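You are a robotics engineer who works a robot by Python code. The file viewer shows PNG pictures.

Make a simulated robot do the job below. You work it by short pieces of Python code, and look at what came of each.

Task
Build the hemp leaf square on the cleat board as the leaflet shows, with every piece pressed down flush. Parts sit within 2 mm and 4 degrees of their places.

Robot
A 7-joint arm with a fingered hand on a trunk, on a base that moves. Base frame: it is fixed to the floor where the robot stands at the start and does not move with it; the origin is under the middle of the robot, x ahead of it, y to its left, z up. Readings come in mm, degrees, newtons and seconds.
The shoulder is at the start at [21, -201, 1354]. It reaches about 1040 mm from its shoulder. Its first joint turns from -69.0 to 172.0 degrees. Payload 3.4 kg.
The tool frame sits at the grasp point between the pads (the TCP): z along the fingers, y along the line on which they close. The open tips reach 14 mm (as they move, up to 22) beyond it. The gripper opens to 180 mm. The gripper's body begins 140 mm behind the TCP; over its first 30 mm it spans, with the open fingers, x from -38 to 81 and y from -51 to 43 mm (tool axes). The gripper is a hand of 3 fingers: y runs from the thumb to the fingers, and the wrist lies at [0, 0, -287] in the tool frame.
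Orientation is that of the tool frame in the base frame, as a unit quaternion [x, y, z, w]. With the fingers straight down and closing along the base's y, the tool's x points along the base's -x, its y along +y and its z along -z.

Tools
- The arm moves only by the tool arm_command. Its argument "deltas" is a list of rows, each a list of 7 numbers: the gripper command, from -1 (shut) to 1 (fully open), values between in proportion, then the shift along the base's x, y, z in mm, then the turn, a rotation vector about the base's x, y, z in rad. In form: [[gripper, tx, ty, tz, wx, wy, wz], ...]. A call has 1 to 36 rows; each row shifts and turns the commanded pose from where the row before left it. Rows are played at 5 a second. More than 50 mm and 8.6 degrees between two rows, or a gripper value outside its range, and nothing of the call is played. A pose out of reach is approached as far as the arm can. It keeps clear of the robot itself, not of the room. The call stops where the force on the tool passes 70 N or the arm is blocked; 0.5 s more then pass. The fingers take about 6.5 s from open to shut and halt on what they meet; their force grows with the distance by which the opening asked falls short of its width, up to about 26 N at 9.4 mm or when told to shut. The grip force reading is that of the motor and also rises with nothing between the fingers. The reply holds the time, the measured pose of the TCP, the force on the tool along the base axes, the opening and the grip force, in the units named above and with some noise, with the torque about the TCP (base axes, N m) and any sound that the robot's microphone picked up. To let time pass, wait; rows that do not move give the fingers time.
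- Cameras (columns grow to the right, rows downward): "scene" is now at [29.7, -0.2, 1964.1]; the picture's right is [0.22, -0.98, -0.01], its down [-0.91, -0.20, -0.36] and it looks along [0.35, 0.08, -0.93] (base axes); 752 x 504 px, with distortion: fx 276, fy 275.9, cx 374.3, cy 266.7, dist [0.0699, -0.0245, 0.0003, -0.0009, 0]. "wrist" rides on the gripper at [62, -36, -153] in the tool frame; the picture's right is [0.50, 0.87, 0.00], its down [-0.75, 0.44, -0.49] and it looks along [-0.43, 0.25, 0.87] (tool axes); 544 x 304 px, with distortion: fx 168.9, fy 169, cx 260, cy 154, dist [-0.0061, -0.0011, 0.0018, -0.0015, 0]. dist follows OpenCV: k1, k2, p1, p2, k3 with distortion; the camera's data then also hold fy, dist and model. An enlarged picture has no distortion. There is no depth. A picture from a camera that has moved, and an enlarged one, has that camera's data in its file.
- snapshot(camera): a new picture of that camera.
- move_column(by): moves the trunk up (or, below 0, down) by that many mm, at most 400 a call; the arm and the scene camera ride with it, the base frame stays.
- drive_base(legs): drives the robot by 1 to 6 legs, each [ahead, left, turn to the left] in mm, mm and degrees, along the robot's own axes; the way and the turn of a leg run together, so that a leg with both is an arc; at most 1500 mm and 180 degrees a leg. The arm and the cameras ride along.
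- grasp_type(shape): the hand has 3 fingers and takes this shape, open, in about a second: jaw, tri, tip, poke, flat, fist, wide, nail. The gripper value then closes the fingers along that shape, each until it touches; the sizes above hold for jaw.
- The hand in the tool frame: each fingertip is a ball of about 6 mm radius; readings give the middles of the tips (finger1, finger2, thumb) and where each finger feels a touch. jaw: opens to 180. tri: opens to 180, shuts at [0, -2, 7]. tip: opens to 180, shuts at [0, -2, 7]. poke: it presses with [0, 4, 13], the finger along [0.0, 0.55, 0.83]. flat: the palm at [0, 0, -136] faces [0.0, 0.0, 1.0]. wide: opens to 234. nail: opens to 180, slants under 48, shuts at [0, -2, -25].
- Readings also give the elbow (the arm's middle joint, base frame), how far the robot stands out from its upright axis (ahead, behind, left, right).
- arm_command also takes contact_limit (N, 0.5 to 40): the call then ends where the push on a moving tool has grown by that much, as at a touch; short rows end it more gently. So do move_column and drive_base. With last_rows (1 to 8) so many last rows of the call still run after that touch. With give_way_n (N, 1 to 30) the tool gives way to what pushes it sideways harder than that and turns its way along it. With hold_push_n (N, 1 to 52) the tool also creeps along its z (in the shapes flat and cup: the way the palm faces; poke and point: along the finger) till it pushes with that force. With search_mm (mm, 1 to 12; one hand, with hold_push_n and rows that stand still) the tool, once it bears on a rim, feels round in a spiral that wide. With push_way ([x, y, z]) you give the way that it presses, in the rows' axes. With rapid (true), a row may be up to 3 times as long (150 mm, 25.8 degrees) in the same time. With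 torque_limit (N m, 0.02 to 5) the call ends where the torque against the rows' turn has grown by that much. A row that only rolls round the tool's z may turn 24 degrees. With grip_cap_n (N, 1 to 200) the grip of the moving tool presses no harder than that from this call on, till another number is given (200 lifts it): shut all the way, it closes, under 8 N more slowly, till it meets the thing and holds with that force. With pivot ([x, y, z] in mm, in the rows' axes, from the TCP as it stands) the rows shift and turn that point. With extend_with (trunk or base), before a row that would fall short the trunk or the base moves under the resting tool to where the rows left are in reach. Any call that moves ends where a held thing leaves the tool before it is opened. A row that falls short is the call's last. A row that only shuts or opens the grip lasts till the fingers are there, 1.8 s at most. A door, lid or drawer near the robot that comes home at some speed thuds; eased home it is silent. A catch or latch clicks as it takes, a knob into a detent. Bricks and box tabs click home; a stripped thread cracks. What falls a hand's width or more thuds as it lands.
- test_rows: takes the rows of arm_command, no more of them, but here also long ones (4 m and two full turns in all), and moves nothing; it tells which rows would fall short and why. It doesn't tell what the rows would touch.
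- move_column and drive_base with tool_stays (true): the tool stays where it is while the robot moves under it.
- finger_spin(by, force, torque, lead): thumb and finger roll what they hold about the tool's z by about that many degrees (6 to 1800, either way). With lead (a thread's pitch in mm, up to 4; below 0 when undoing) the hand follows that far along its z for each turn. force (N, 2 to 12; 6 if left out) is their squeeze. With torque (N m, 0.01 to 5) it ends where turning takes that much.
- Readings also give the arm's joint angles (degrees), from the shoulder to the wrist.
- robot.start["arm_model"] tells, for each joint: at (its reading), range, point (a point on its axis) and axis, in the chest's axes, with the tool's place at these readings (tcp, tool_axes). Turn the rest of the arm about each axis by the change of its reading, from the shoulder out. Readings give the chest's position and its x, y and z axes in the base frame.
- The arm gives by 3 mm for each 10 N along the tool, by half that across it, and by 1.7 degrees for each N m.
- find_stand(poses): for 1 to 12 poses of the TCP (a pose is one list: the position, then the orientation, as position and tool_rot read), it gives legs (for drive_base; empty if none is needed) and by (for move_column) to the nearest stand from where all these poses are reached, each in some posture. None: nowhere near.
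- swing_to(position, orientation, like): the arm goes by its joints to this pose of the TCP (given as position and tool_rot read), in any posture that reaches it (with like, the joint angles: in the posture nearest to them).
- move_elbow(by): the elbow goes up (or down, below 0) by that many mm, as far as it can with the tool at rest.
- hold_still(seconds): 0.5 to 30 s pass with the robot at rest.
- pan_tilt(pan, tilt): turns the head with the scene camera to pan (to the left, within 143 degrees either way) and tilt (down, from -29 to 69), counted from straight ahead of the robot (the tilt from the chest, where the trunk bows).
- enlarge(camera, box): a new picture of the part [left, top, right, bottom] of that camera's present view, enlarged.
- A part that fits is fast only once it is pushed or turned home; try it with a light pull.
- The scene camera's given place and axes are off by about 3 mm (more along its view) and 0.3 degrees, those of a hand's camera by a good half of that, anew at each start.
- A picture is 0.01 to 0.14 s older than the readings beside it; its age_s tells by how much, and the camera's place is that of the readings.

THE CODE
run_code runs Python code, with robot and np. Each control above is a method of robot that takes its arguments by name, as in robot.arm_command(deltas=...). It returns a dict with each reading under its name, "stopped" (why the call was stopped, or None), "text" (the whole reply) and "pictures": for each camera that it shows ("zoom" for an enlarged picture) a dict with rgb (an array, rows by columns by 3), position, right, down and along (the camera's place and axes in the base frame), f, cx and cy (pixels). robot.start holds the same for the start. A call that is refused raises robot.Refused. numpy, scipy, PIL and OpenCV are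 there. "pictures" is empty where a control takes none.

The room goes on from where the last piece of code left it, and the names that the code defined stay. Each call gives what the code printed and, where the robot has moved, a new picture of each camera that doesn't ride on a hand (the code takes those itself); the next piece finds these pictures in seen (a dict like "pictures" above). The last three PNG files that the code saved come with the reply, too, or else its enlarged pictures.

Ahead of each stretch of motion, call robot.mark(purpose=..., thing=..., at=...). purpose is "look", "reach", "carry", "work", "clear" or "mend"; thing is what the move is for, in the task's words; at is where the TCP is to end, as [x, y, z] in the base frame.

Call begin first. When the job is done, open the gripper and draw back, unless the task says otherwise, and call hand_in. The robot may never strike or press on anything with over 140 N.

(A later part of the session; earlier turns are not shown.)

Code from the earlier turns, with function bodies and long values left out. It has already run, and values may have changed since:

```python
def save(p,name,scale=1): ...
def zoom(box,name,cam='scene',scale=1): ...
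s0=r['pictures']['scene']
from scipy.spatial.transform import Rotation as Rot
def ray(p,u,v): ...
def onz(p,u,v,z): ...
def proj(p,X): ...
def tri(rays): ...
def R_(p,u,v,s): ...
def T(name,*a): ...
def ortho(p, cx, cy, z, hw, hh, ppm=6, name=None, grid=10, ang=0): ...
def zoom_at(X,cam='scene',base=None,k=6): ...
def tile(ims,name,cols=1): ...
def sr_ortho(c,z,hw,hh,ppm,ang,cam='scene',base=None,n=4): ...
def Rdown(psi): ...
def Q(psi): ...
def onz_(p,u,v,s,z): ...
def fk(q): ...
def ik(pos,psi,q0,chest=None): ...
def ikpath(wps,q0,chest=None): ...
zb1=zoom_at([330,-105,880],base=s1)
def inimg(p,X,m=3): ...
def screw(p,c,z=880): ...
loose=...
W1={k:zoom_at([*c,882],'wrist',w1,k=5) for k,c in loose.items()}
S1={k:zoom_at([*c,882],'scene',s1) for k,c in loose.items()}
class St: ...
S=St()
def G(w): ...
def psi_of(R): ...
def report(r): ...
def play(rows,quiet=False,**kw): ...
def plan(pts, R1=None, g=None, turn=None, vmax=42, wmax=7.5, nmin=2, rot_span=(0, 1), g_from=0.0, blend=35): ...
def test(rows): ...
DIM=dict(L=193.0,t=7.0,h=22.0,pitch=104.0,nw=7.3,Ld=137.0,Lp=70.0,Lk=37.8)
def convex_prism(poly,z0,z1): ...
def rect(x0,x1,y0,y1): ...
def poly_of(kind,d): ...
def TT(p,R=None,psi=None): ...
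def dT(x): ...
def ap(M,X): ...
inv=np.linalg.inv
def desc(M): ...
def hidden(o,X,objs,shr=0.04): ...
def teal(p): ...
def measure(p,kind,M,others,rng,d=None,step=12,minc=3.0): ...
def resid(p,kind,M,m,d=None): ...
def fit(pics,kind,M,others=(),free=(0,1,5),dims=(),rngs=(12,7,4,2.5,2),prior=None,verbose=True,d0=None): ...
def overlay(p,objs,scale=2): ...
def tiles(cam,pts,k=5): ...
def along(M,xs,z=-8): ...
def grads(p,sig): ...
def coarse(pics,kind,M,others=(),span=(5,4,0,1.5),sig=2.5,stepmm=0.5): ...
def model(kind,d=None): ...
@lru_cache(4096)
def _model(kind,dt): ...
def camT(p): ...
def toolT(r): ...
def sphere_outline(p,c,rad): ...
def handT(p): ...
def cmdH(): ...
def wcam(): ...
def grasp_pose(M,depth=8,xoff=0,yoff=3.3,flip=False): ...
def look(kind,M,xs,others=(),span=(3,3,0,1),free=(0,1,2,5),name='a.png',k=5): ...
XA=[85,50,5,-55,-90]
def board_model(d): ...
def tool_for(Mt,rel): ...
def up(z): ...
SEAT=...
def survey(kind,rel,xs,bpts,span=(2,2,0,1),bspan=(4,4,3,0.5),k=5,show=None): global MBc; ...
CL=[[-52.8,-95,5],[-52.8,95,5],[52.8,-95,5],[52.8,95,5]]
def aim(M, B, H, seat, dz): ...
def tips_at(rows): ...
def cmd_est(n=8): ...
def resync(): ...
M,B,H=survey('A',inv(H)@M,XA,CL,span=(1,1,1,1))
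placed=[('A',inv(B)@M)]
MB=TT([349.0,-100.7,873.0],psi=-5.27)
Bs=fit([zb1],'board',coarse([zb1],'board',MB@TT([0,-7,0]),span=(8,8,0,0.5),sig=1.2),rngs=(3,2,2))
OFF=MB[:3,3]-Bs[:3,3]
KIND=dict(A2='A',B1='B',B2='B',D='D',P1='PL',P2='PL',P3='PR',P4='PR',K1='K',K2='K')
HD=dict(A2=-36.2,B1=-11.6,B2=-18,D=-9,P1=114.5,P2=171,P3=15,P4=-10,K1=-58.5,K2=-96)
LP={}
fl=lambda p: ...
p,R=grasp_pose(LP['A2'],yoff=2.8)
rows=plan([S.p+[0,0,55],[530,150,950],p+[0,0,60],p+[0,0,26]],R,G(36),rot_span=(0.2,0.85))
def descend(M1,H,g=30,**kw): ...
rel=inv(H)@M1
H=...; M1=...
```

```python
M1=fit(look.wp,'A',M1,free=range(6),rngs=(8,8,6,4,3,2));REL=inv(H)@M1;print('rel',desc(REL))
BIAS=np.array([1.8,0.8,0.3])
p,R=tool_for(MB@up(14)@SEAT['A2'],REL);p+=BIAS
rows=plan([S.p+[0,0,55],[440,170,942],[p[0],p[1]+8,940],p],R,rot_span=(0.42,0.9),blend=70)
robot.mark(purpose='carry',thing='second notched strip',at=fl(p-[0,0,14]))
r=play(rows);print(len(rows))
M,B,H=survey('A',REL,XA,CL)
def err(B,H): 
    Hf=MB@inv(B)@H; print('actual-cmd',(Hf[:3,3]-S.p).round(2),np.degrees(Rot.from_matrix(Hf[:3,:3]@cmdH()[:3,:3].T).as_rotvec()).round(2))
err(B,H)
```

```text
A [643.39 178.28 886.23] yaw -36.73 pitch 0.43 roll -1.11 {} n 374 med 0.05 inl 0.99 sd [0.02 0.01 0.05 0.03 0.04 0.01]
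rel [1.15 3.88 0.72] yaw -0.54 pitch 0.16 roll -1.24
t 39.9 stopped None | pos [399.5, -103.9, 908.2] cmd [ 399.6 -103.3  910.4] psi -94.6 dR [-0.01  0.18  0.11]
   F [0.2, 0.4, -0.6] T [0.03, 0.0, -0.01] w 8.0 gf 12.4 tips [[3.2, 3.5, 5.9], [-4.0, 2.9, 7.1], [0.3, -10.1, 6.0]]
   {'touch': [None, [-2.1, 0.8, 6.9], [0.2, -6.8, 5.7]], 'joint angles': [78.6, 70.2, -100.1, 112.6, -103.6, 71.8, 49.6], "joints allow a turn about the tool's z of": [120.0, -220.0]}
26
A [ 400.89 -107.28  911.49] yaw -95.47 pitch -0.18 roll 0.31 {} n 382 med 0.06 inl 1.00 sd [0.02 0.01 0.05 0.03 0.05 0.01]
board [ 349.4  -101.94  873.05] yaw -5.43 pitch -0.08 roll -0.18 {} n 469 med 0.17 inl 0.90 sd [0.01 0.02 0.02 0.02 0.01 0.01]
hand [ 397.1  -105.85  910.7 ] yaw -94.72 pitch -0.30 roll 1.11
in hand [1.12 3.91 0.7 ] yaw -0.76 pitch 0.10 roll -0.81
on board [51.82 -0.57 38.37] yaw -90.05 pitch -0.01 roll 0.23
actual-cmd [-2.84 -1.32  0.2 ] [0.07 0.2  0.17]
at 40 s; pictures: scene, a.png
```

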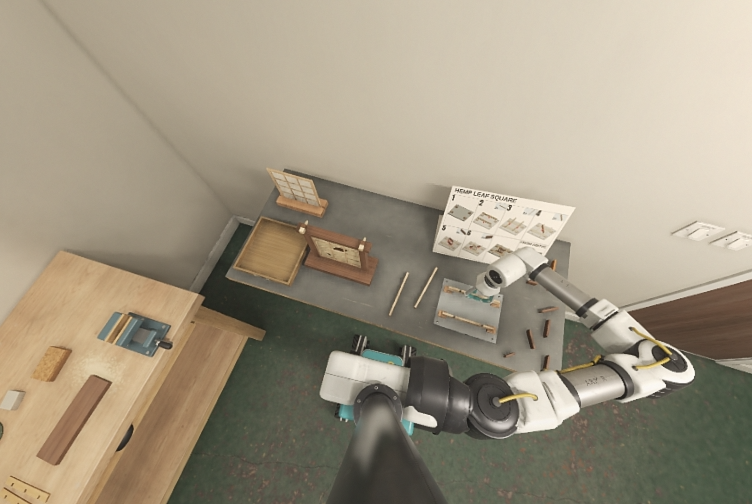

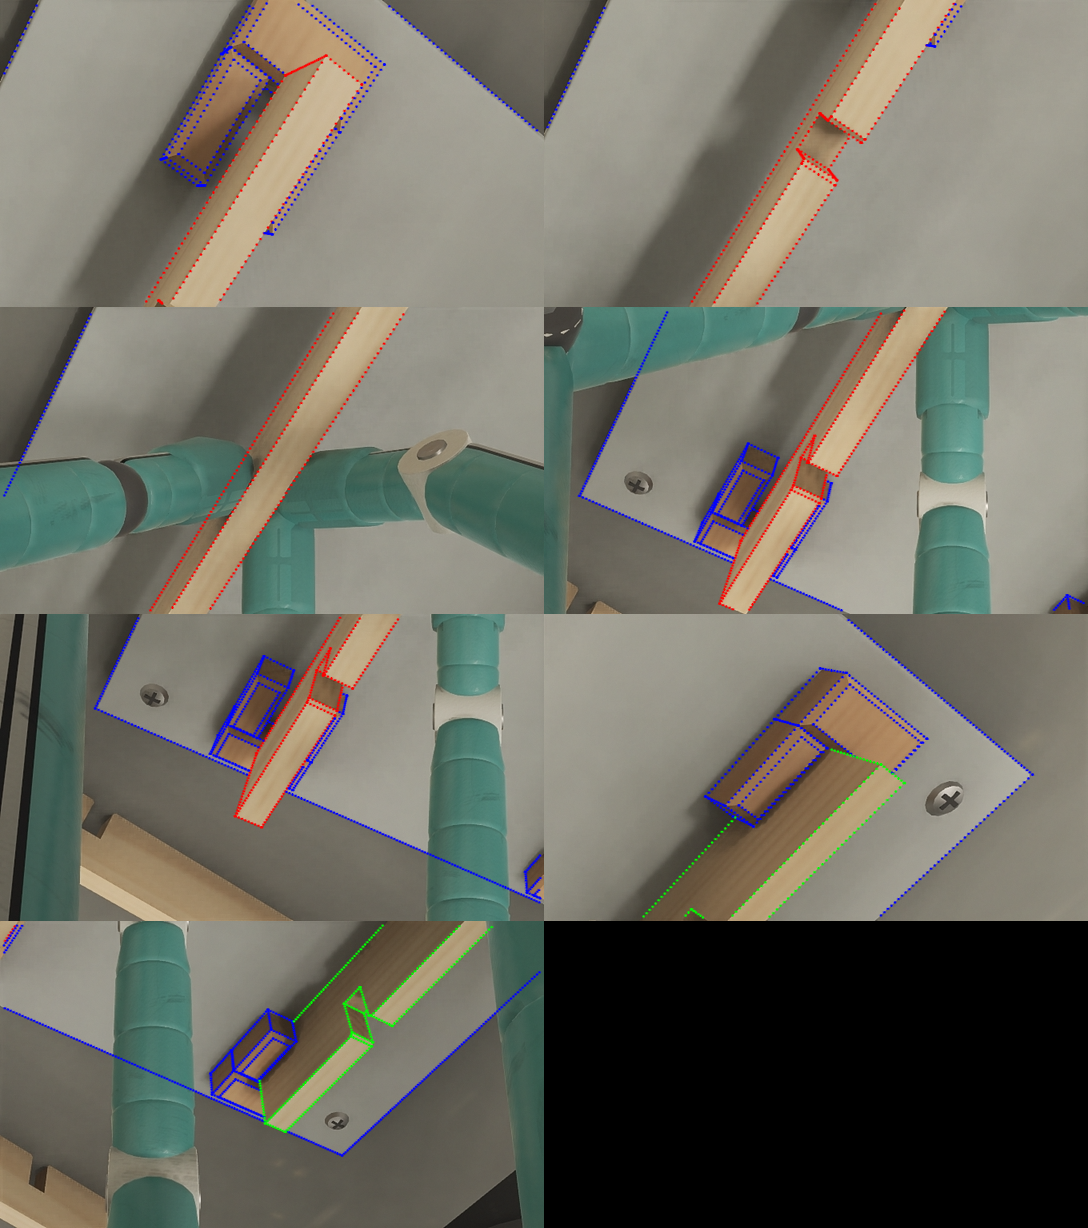

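```python
Ma=fit(survey.wp,'A',B@placed[0][1],[('board',B),('A',M)],free=range(6),rngs=(3,2));print('A1',desc(inv(B)@Ma))
def off(M,B,seat): 
    D=inv(seat)@inv(B)@M; return np.r_[D[:3,3],Rot.from_matrix(D[:3,:3]).as_euler('xyz',degrees=True)]
REL=inv(H)@M
p,R=aim(M,B,H,SEAT['A2'],10.2)
r=play(plan([p],R),quiet=True)
M,B,H=survey('A',REL,XA,CL,span=None);err(B,H);o=off(M,B,SEAT['A2']);print(o.round(2))
if abs(o[:2]).max()<1.0 and abs(o[5])<0.4:
    p,R=aim(M,B,H,SEAT['A2'],7.0)
    d=p-S.p; d[:2]*=0.7; wv=Rot.from_matrix(R@S.R.T).as_rotvec()*0.6
    robot.mark(purpose='work',thing='press second notched strip into the cleats',at=fl(p-[0,0,7]))
    r=play([[-1,*d,*wv]]+[[-1,0,0,-2.5,0,0,0]]*3+[[-1,0,0,-1.6,0,0,0]]*3,contact_limit=12,grip_cap_n=20)
    if r['stopped']: resync()
    M,B,H=survey('A',REL,XA,CL,span=(1,1,2,1))
```

```text
A [296.79 -97.18 897.12] yaw -95.39 pitch -0.21 roll -0.35 {} n 117 med 0.06 inl 0.98 sd [0.07 0.08 0.1  0.12 0.12 0.09]
A1 [-52.79  -0.31  24.15] yaw -89.96 pitch -0.03 roll -0.43
A [ 402.04 -105.92  907.07] yaw -96.13 pitch -0.22 roll 0.15 {} n 378 med 0.05 inl 1.00 sd [0.02 0.01 0.06 0.03 0.05 0.01]
board [ 349.03 -101.27  872.6 ] yaw -5.35 pitch -0.03 roll -0.07 {} n 471 med 0.20 inl 0.91 sd [0.01 0.02 0.02 0.02 0.01 0.01]
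hand [ 398.09 -104.6   906.28] yaw -94.63 pitch -0.27 roll 1.03
in hand [1.   4.06 0.71] yaw -1.50 pitch 0.02 roll -0.89
on board [53.24  0.28 34.44] yaw -90.77 pitch -0.15 roll 0.12
actual-cmd [-2.52 -1.17  0.51] [-0.03  0.01  0.14]
[-0.28  0.46 10.54  0.12 -0.15 -0.77]
at 41 s; pictures: scene, a.png
```

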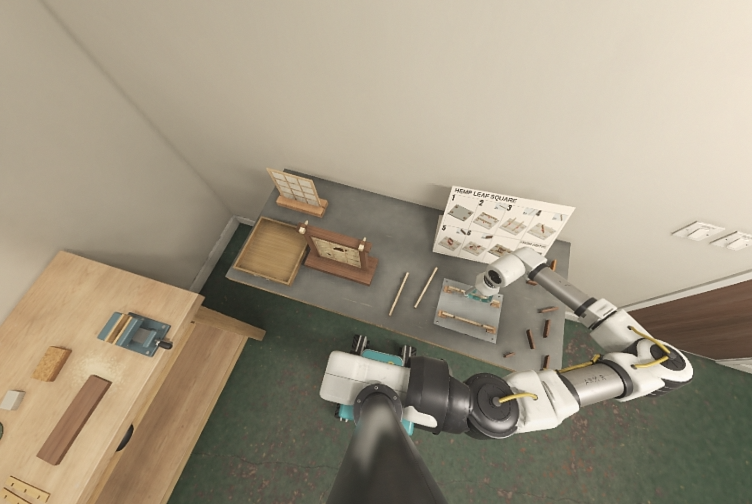

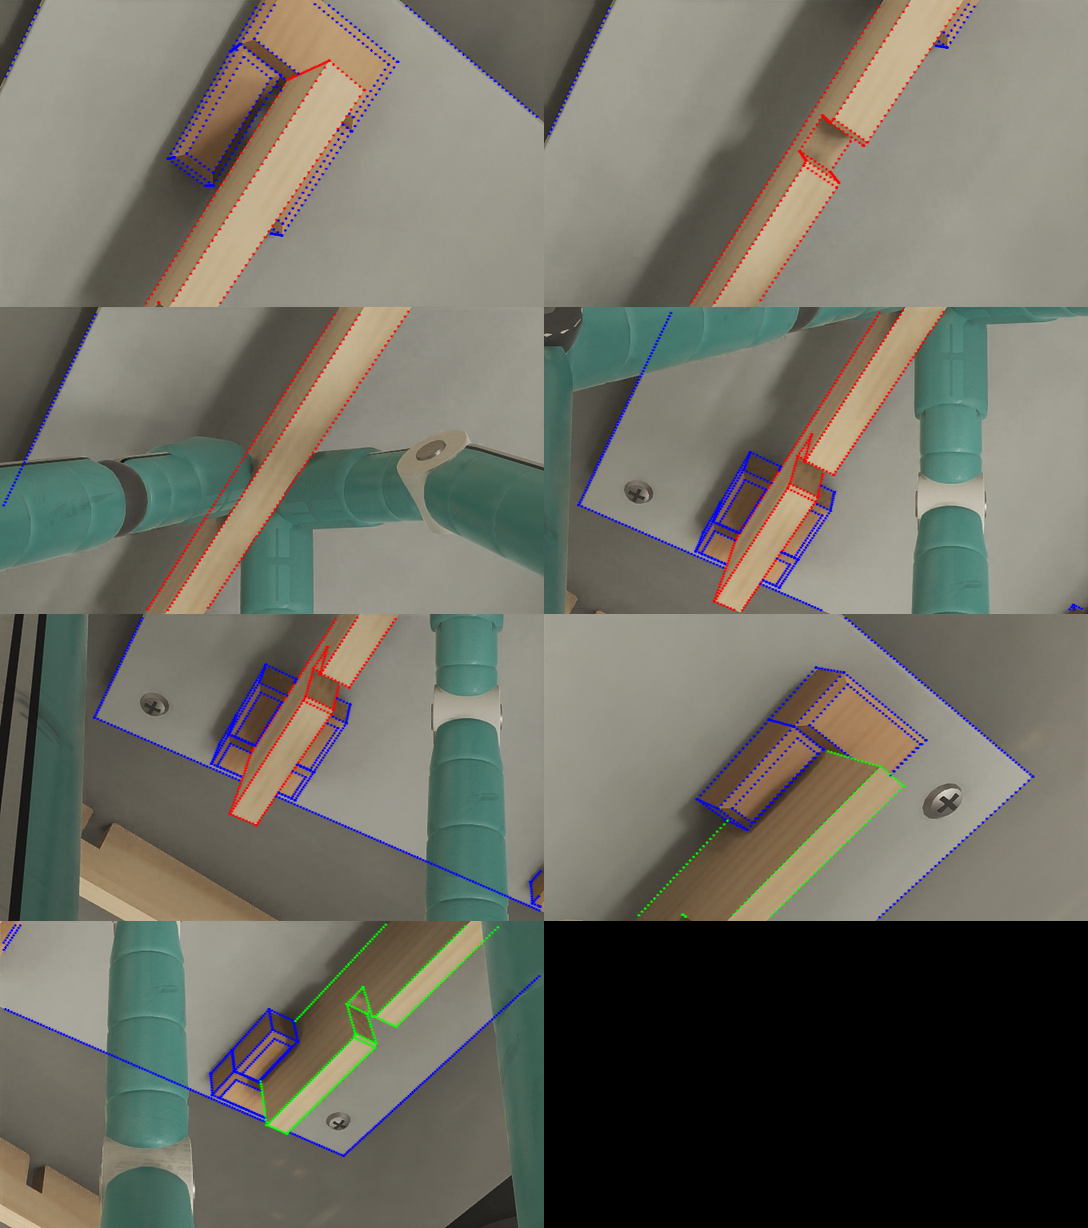

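```python
REL=inv(H)@M
p,R=aim(M,B,H,SEAT['A2'],10.0)
r=play(plan([p],R,nmin=3),grip_cap_n=200)
M,B,H=survey('A',REL,XA,CL,span=(2,2,0,1.5));err(B,H);o=off(M,B,SEAT['A2']);print(o.round(2));REL=inv(H)@M
def pressA():
    p,R=aim(M,B,H,SEAT['A2'],7.0)
    d=p-S.p; d[:2]*=0.8; wv=Rot.from_matrix(R@S.R.T).as_rotvec()*0.8
    robot.mark(purpose='work',thing='press second notched strip into the cleats',at=fl(p-[0,0,7]))
    r=play([[-1,d[0],d[1],d[2]*0.2,*wv],[-1,0,0,d[2]*0.8,0,0,0]]+[[-1,0,0,-2.5,0,0,0]]*3+[[-1,0,0,-1.8,0,0,0]]*3,contact_limit=13)
    if r['stopped']: resync()
if abs(o[:2]).max()<1.0 and abs(o[5])<0.4:
    pressA()
    M,B,H=survey('A',REL,XA,CL,span=(1,1,2,1))
```

```text
t 41.7 stopped None | pos [400.3, -103.7, 904.9] cmd [ 400.1 -103.1  905.6] psi -94.1 dR [-0.2  -0.15 -0.14]
   F [0.5, 0.0, 0.2] T [0.0, 0.02, 0.02] w 8.2 gf 25.4 tips [[2.7, 3.9, 5.7], [-4.1, 4.2, 5.7], [0.4, -9.9, 4.7]]
   {'touch': [None, None, [0.1, -6.8, 6.5]], 'joint angles': [78.2, 69.9, -100.3, 112.0, -103.8, 71.3, 49.1], "joints allow a turn about the tool's z of": [120.0, -220.0]}
A [ 401.63 -106.63  907.32] yaw -96.44 pitch -0.94 roll 2.78 {} n 371 med 0.06 inl 1.00 sd [0.02 0.02 0.05 0.03 0.04 0.01]
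board [ 350.15 -101.47  872.99] yaw -5.30 pitch -0.05 roll -0.09 {} n 434 med 0.18 inl 0.93 sd [0.01 0.02 0.02 0.01 0.01 0.01]
hand [ 398.82 -105.65  906.02] yaw -94.12 pitch -0.23 roll 1.03
in hand [0.77 2.89 1.24] yaw -2.31 pitch -0.75 roll 1.74
on board [51.76 -0.43 34.28] yaw -91.14 pitch -0.85 roll 2.73
actual-cmd [-2.4  -1.81  0.38] [-0.13 -0.07 -0.18]
[ 0.43 -1.01 10.38  2.73 -0.85 -1.14]
at 42 s; pictures: scene, a.png
```

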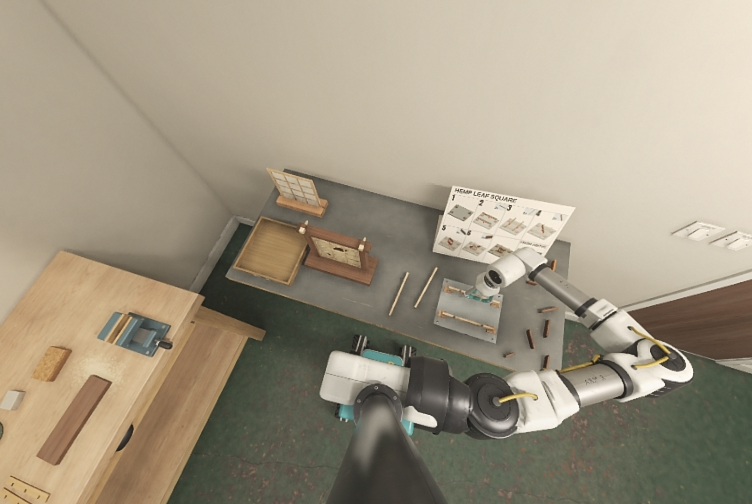

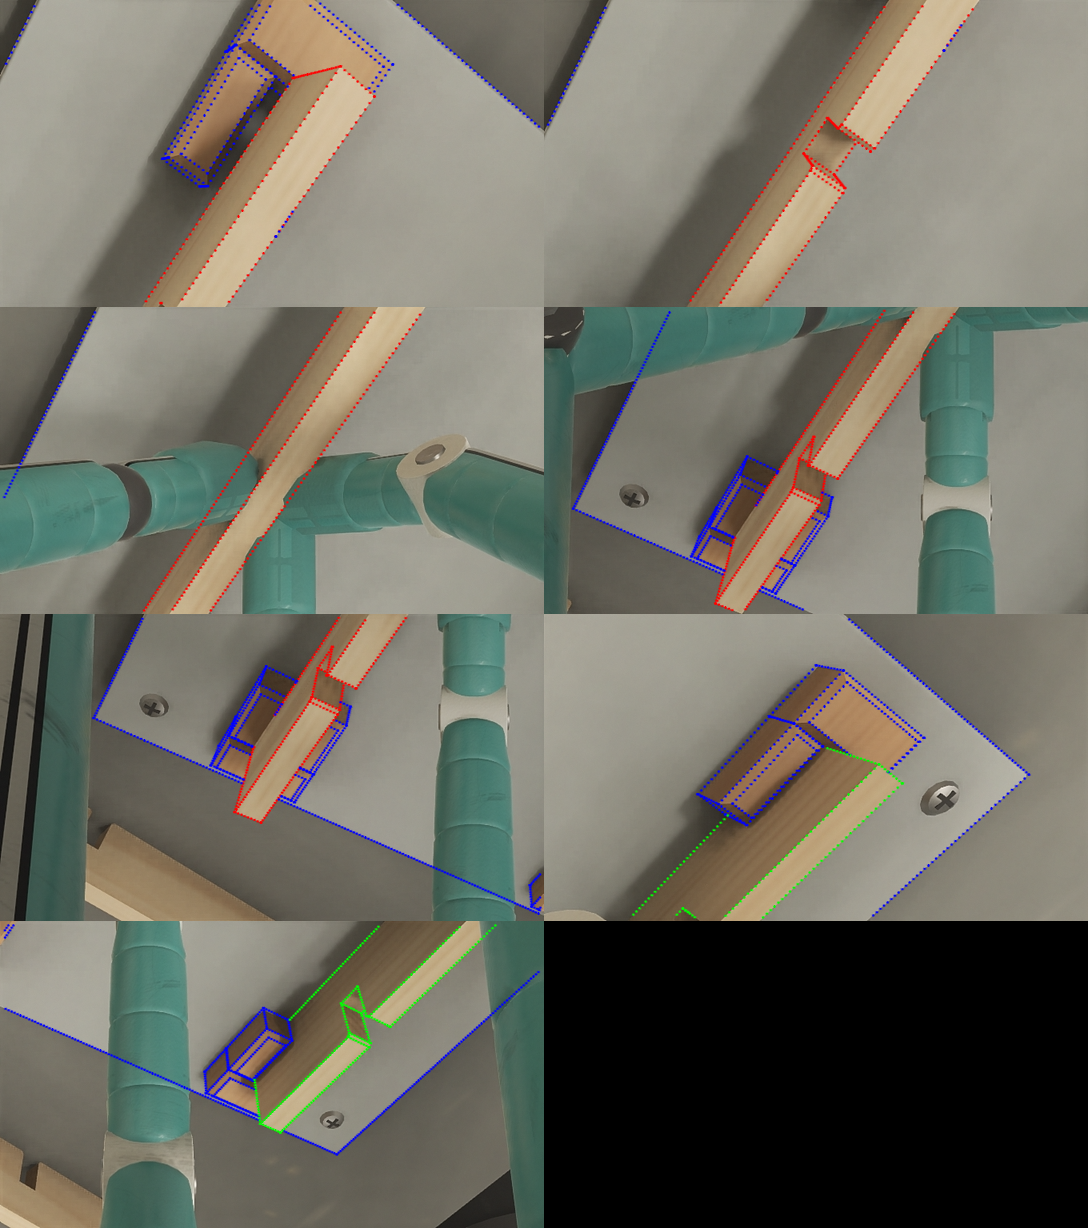

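```python
p,R=aim(M,B,H,SEAT['A2'],9.8)
r=play(plan([p],R,nmin=2),quiet=True)
M,B,H=survey('A',REL,XA,CL,span=(2,2,0,1.5));err(B,H);o=off(M,B,SEAT['A2']);print(o.round(2));REL=inv(H)@M
if abs(o[:2]).max()<1.1 and abs(o[5])<0.5:
    pressA()
    M,B,H=survey('A',REL,XA,CL,span=(1,1,2,1))
```

```text
A [ 402.02 -106.32  906.51] yaw -94.87 pitch 0.20 roll -0.15 {} n 388 med 0.05 inl 0.98 sd [0.02 0.01 0.05 0.03 0.04 0.01]
board [ 349.55 -102.35  872.26] yaw -5.27 pitch -0.03 roll -0.04 {} n 461 med 0.18 inl 0.84 sd [0.01 0.02 0.02 0.02 0.01 0.01]
hand [ 399.13 -105.4   905.39] yaw -92.59 pitch 1.09 roll -1.89
in hand [0.77 2.89 1.23] yaw -2.31 pitch -0.82 roll 1.78
on board [52.64  0.84 34.22] yaw -89.60 pitch 0.24 roll -0.18
actual-cmd [-2.47 -0.98  0.92] [0.19 0.12 0.23]
[-0.84 -0.14 10.32 -0.18  0.24  0.4 ]
t 44.4 stopped None | pos [401.2, -103.0, 892.6] cmd [ 401.1 -103.5  888.9] psi -93.1 dR [-0.15 -0.01  0.05]
   F [-1.9, -0.3, 11.2] T [0.02, -0.03, -0.03] w 8.3 gf 26.0 tips [[3.0, 5.5, 5.5], [-3.1, 3.6, 6.2], [-0.1, -9.3, 4.9]]
   {'touch': [None, None, [-0.2, -5.6, 4.8]], 'joint angles': [76.8, 68.4, -100.3, 108.0, -100.8, 71.0, 44.9], "joints allow a turn about the tool's z of": [130.0, -210.0]}
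A [ 403.27 -105.93  896.6 ] yaw -95.32 pitch -0.07 roll 0.07 {} n 359 med 0.05 inl 1.00 sd [0.02 0.02 0.06 0.03 0.05 0.01]
board [ 351.03 -100.77  872.46] yaw -5.32 pitch -0.13 roll -0.08 {} n 463 med 0.20 inl 0.86 sd [0.01 0.01 0.02 0.01 0.01 0.01]
hand [ 401.03 -104.88  894.23] yaw -93.16 pitch 0.62 roll -1.70
in hand [0.9  2.23 2.44] yaw -2.19 pitch -0.63 roll 1.79
on board [52.56 -0.33 24.02] yaw -90.01 pitch 0.01 roll -0.06
at 44 s; pictures: scene, a.png
```

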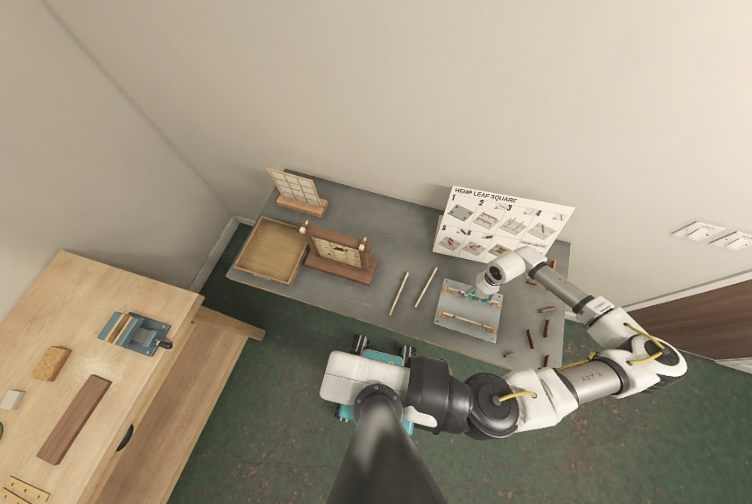

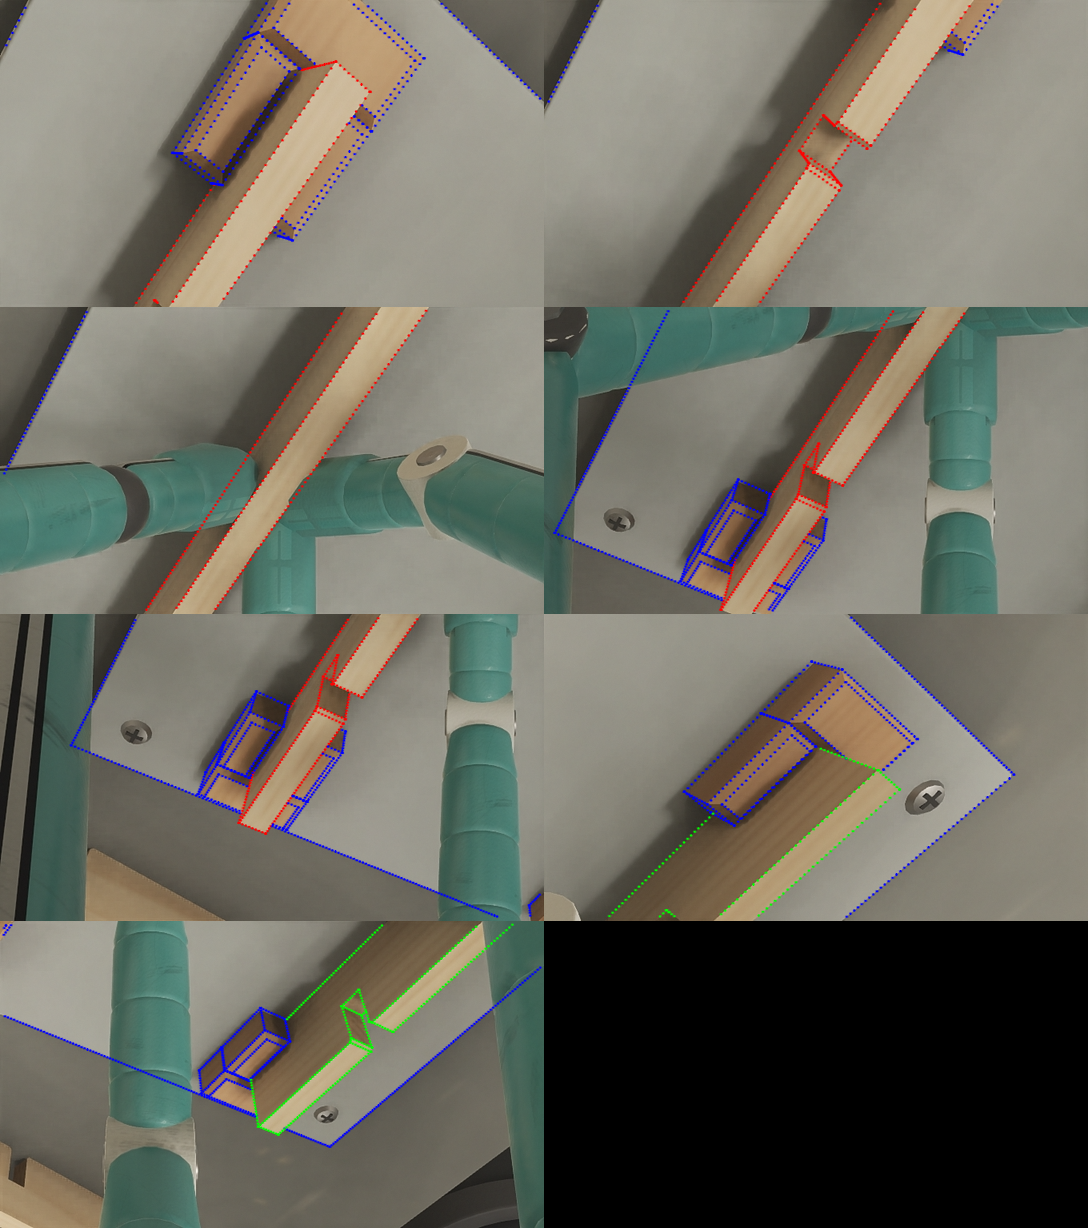

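```python
placed.append(('A',inv(B)@M))
COMP={}
_model1=model
def model(kind,d=None):
    if kind in COMP: return COMP[kind]
    return _model1(kind,d)
def compose(name,parts):
    E=[];C=[]
    for k,m in parts:
        e,c=model(k);E.append(ap(m,e))
        for N,D in c: N2=N@m[:3,:3].T;C.append((N2,D+N2@m[:3,3]))
    COMP[name]=(np.concatenate(E),C)
LP['B2']=TT([399.8,77.5,885],psi=-18);LP['B1']=TT([349,181,885],psi=-11.75)
robot.mark(purpose='clear',thing='second notched strip',at=fl(S.p+[0,0,45]))
r=play([[-1,0,0,5,0,0,0],[G(34),0,0,0,0,0,0]],quiet=True)
p,R=grasp_pose(LP['B2'],yoff=2.8);p+=BIAS
rows=plan([S.p+[0,0,45],p+[0,0,52],p+[0,0,26]],R,G(36),rot_span=(0.25,0.9))
robot.mark(purpose='reach',thing='first cross strip',at=fl(p))
r=play(rows)
M1,H=look('B',LP['B2'],XA,span=(6,5,0,1))
```

```text
t 51.4 stopped None | pos [399.4, 75.0, 911.4] cmd [400.7  75.6 910.8] psi -17.9 dR [0.17 0.32 0.05]
   F [0.0, 0.4, -0.4] T [0.01, 0.01, -0.01] w 36.0 gf 0.0 tips [[20.9, 11.8, 7.2], [-20.4, 12.3, 6.8], [0.6, -23.9, 6.8]]
   {'joint angles': [80.0, 44.7, -101.5, 111.6, -103.9, 75.6, -2.6], "joints allow a turn about the tool's z of": [180.0, -170.0]}
B [401.18  78.44 885.54] yaw -17.92 pitch 0.00 roll 0.00 {} n 369 med 0.06 inl 1.00 sd [0.03 0.02 0.12 0.01]
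hand [399.71  75.34 912.36] yaw -17.99 pitch 0.32 roll -0.02
rel [  0.58   3.41 -26.82] yaw 0.07 pitch -0.32 roll 0.02
at 51 s; pictures: scene, a.png
```

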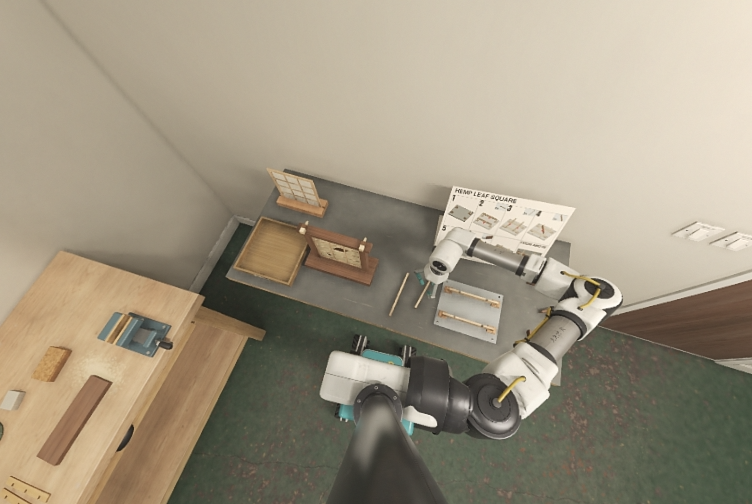

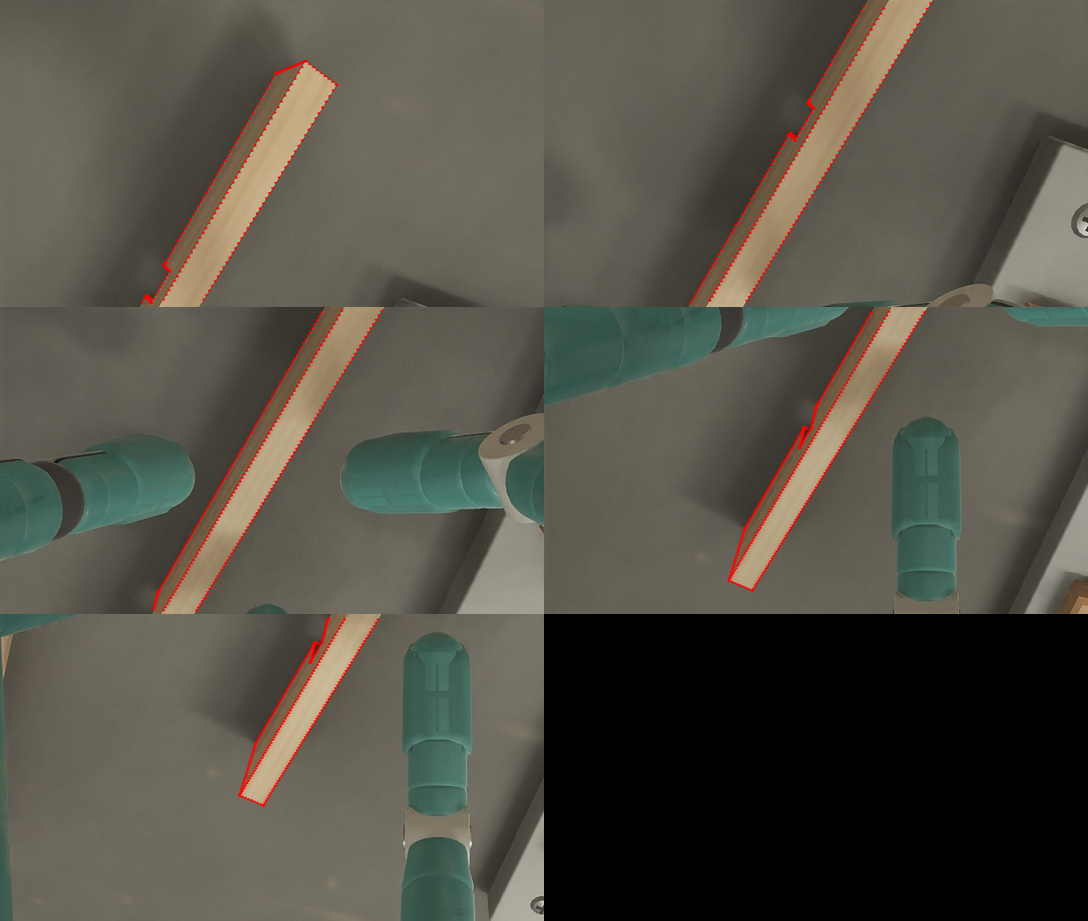

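```python
def pick(kind,M1,H,xs,nmin,depth=8.5,xoff=0,flip=False,g=30,others=()):
    descend(M1,H,g=g,depth=depth,yoff=2.8,xoff=xoff,flip=flip)
    M1,H=look(kind,M1,xs,others,name='b.png')
    rel=inv(H)@M1; n=sum(len(m) for p,m in fit.ms)
    if not(abs(rel[1,3]-2.8)<1.6 and abs(rel[0,3]-(xoff if flip else -xoff))<3 and n>nmin): raise RuntimeError('piece not centred, n=%d'%n)
    play([[-1,0,0,0,0,0,0]])
    H2=handT(wcam());M1=H2@rel
    wp=tiles('wrist',along(M1,xs))
    M1=fit(wp,kind,coarse(wp,kind,M1,span=(2,2.5,1,2)),free=range(6),rngs=(8,8,6,4,3,2),prior=[.05,.05,.1,.1,.1,.05])
    tile([overlay(p,[(kind,M1)],1 if len(wp)>2 else 2) for p in wp],'b.png',2 if len(wp)>2 else 1)
    rel=inv(H2)@M1;print('held',desc(rel));pick.wp=wp;return rel
REL=pick('B',M1,H,XA,280)
assert abs(psi_of(REL))<4 and S.r['width']>5
p,R=tool_for(MB@up(27.5)@SEAT['B2'],REL);p+=BIAS
rows=plan([S.p+[0,0,58],[p[0],p[1]+8,942],p],R,rot_span=(0.25,0.85),blend=30)
robot.mark(purpose='carry',thing='first cross strip',at=fl(p-[0,0,27.5]))
r=play(rows);print(len(rows))
compose('F1',[('board',np.eye(4))]+placed);FR='F1'
def survey(kind,rel,xs,bpts,span=(2,2,0,1),bspan=(4,4,2,0),k=5):
    H=handT(wcam());M=H@rel
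    wp=tiles('wrist',along(M,xs,-12)+[ap(MB,b) for b in bpts],k)
    if span: M=coarse(wp,kind,M,[(FR,MB)],span=span)
    B=coarse(wp,FR,MB,[(kind,M)],span=bspan,stepmm=0.7)
    B=fit(wp,FR,B,[(kind,M)],free=range(6),rngs=(5,4),verbose=False)
    M=fit(wp,kind,M,[(FR,B)],free=range(6),rngs=(7,6,4,3,2,2),prior=[.05,.05,.1,.1,.1,.05])
    B=fit(wp,FR,B,[(kind,M)],free=range(6),rngs=(3,2))
    print('in hand',desc(inv(H)@M));print('on board',desc(inv(B)@M));err(B,H)
    survey.wp=wp;tile([overlay(p,[(kind,M),(FR,B)],1) for p in wp[:8]],'a.png',2)
    return M,B,H
NT=[[-52.8,-52.8,20],[-52.8,52.8,20],[52.8,-52.8,20],[52.8,52.8,20]]
M,B,H=survey('B',REL,XA,NT+CL);print(off(M,B,SEAT['B2']).round(2))
```

```text
B [400.95  77.2  884.81] yaw -17.88 pitch 0.00 roll 0.00 {} n 386 med 0.07 inl 1.00 sd [0.02 0.01 0.05 0.  ]
hand [400.73  73.99 883.94] yaw -17.98 pitch 0.45 roll -0.07
rel [-0.78  3.12  0.87] yaw 0.10 pitch -0.45 roll 0.07
t 54.2 stopped None | pos [401.8, 76.2, 882.7] cmd [401.3  76.1 883. ] psi -17.9 dR [ 0.17  0.32 -0.02]
   F [-0.2, -0.3, 0.6] T [-0.01, 0.01, -0.02] w 7.7 gf 25.6 tips [[1.8, 3.9, 5.7], [-4.1, 4.5, 6.5], [0.0, -9.0, 6.3]]
   {'mean force': [-0.13, 0.02, 0.11], 'touch': [None, None, [0.6, -7.5, 5.1]], 'joint angles': [78.5, 43.7, -103.6, 109.4, -105.7, 72.9, -2.8], "joints allow a turn about the tool's z of": [180.0, -170.0]}
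B [400.27  77.13 886.55] yaw -20.79 pitch 0.83 roll 1.67 {} n 371 med 0.05 inl 1.00 sd [0.07 0.03 0.1  0.03 0.09 0.02]
held [-1.7   2.77  2.75] yaw -2.80 pitch 0.40 roll 1.73
t 56.9 stopped None | pos [346.4, -155.7, 922.3] cmd [ 347.5 -155.4  922. ] psi -2.5 dR [-0.08  0.05 -0.06]
   F [-0.4, 0.3, -0.1] T [0.0, 0.0, 0.02] w 7.7 gf 25.9 tips [[1.8, 3.9, 5.7], [-4.1, 4.5, 6.5], [0.0, -9.0, 6.3]]
   {'touch': [None, None, [0.2, -7.7, 5.8]], 'joint angles': [83.9, 81.1, -106.0, 118.6, -103.8, 72.3, -47.2], "joints allow a turn about the tool's z of": [220.0, -120.0]}
11
B [ 345.09 -154.54  926.88] yaw -6.27 pitch 0.30 roll 0.04 {} n 379 med 0.05 inl 1.00 sd [0.05 0.02 0.08 0.03 0.08 0.02]
F1 [ 351.44 -101.52  874.14] yaw -5.35 pitch -0.16 roll -0.02 {} n 858 med 0.19 inl 0.94 sd [0.01 0.02 0.02 0.01 0.01 0.01]
in hand [-1.71  2.75  2.71] yaw -3.65 pitch 0.61 roll 1.89
on board [ -1.22 -53.4   52.72] yaw -0.91 pitch 0.46 roll 0.06
actual-cmd [-3.08 -1.29  1.06] [-0.08  0.29 -0.05]
[-1.22 -0.63 28.82  0.06  0.46 -0.91]
at 57 s; pictures: scene, b.png, a.png
```

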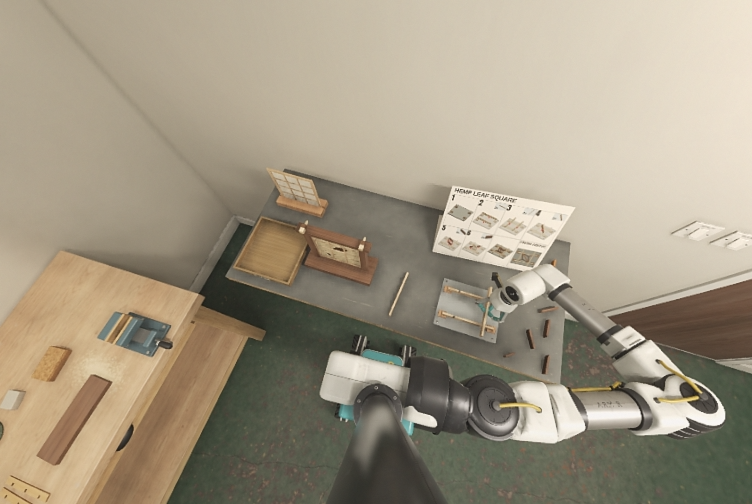

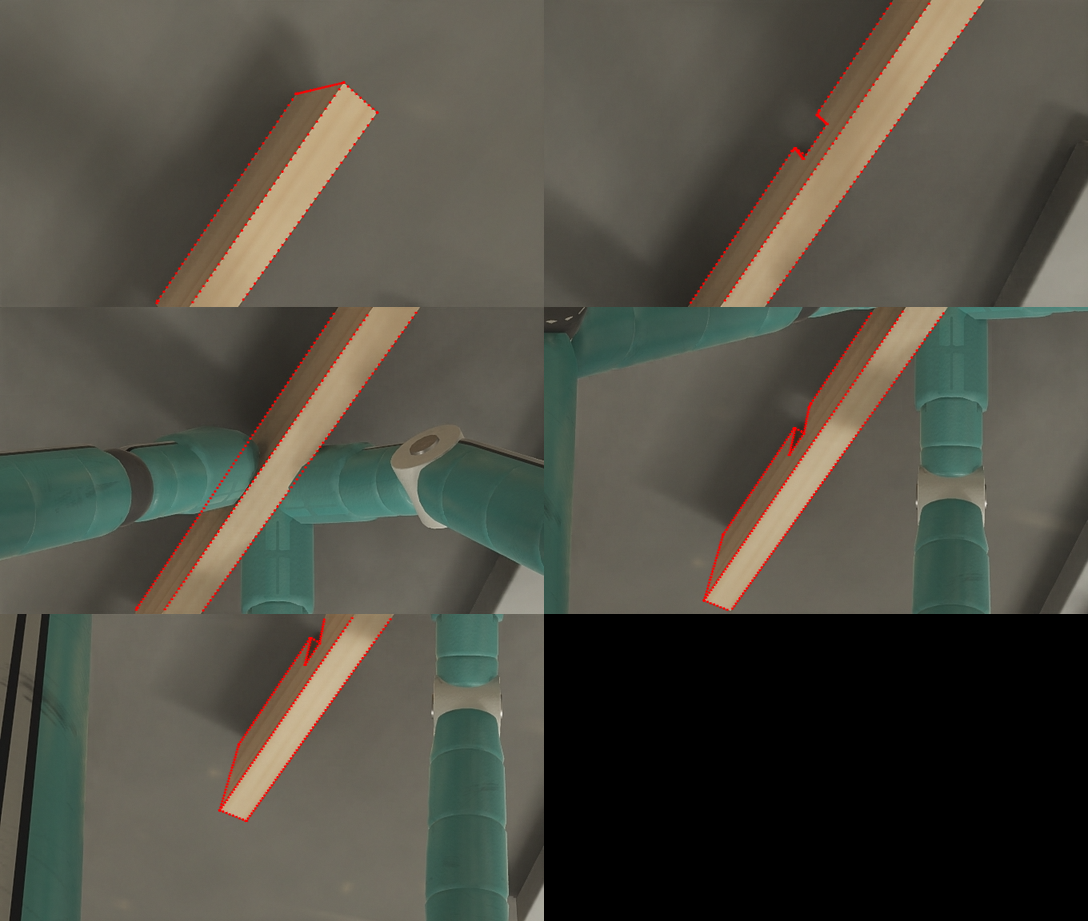

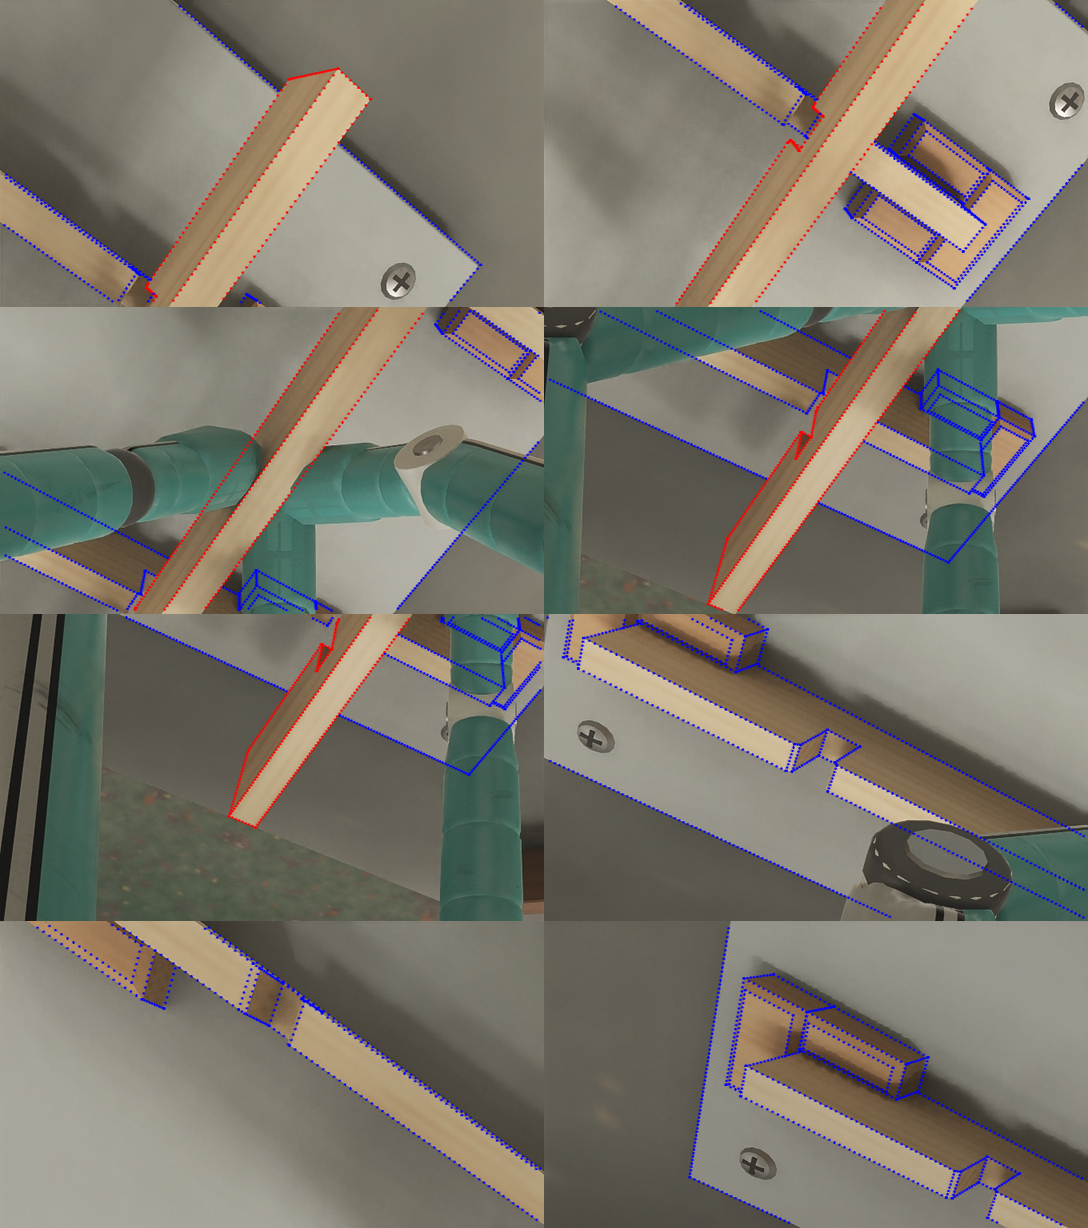

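```python
def refit_placed(B,extra,pics=None,idx=None,free=range(6),update=False,rngs=(4,3,2),prior=[.3,.3,.3,.3,.3,.3]):
    out=[]
    for i,(k,m) in enumerate(placed):
        if idx is not None and i not in idx: continue
        oth=[('board',B)]+[(kk,B@mm) for j,(kk,mm) in enumerate(placed) if j!=i]+list(extra)
        Mi=fit(pics or survey.wp,k,B@m,oth,free=free,rngs=rngs,verbose=False,prior=prior);print(i,k,desc(inv(B)@Mi),'n',sum(len(x[1]) for x in fit.ms));out.append(inv(B)@Mi)
        if update: placed[i]=(k,inv(B)@Mi)
    return out
a1,a2=refit_placed(B,[('B',M)])
n1,n2=ap(a1,[52.78,0,0]),ap(a2,[52.78,0,0]);print(n1,n2)
SEAT['B2']=TT((n1+n2)/2,psi=np.degrees(np.arctan2(*(n2-n1)[[1,0]])));print(desc(SEAT['B2']))
REL=inv(H)@M
p0,R=aim(M,B,H,SEAT['B2'],24.5);p,R=aim(M,B,H,SEAT['B2'],14)
wv=Rot.from_matrix(R@S.R.T).as_rotvec()
r=play([[-1,*(p0-S.p),*wv],[-1,*(p-p0)*0.3,0,0,0],[-1,*(p-p0)*0.4,0,0,0],[-1,*(p-p0)*0.3,0,0,0]],contact_limit=4)
if r['stopped']: resync()
M,B,H=survey('B',REL,XA,NT+CL);print(off(M,B,SEAT['B2']).round(2))
```

```text
0 A [-52.81  -0.3   24.02] yaw -90.02 pitch -0.00 roll -0.27 n 242
1 A [52.56 -0.45 23.97] yaw -90.03 pitch 0.07 roll -0.06 n 187
[-52.82649695 -53.08124946  24.0275359 ] [ 52.53631302 -53.22617561  23.91210792]
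[ -0.15 -53.15  23.97] yaw -0.08 pitch 0.00 roll 0.00
t 58.2 stopped None | pos [348.0, -156.0, 906.4] cmd [ 348.7 -155.2  907.3] psi -1.5 dR [0.24 0.18 0.15]
   F [-1.0, 0.3, -0.5] T [0.02, -0.01, 0.0] w 7.7 gf 25.9 tips [[1.8, 3.9, 5.7], [-4.1, 4.5, 6.5], [0.0, -9.0, 6.3]]
   {'touch': [None, None, [-0.2, -7.8, 5.6]], 'joint angles': [82.4, 80.3, -106.6, 117.6, -105.1, 70.0, -47.9], "joints allow a turn about the tool's z of": [220.0, -120.0]}
B [ 347.52 -153.82  910.68] yaw -5.12 pitch -0.19 roll 0.38 {} n 431 med 0.06 inl 1.00 sd [0.05 0.03 0.09 0.03 0.08 0.02]
F1 [ 351.06 -100.98  872.64] yaw -5.19 pitch -0.15 roll 0.02 {} n 1032 med 0.22 inl 0.89 sd [0.01 0.02 0.02 0.01 0.01 0.01]
in hand [-1.73  2.76  2.74] yaw -3.72 pitch 0.55 roll 1.97
on board [  1.35 -52.93  38.06] yaw 0.07 pitch -0.04 roll 0.36
actual-cmd [-1.59 -1.19  1.1 ] [0.2  0.29 0.17]
[ 1.49  0.23 14.09  0.36 -0.04  0.15]
at 58 s; pictures: scene, a.png
```

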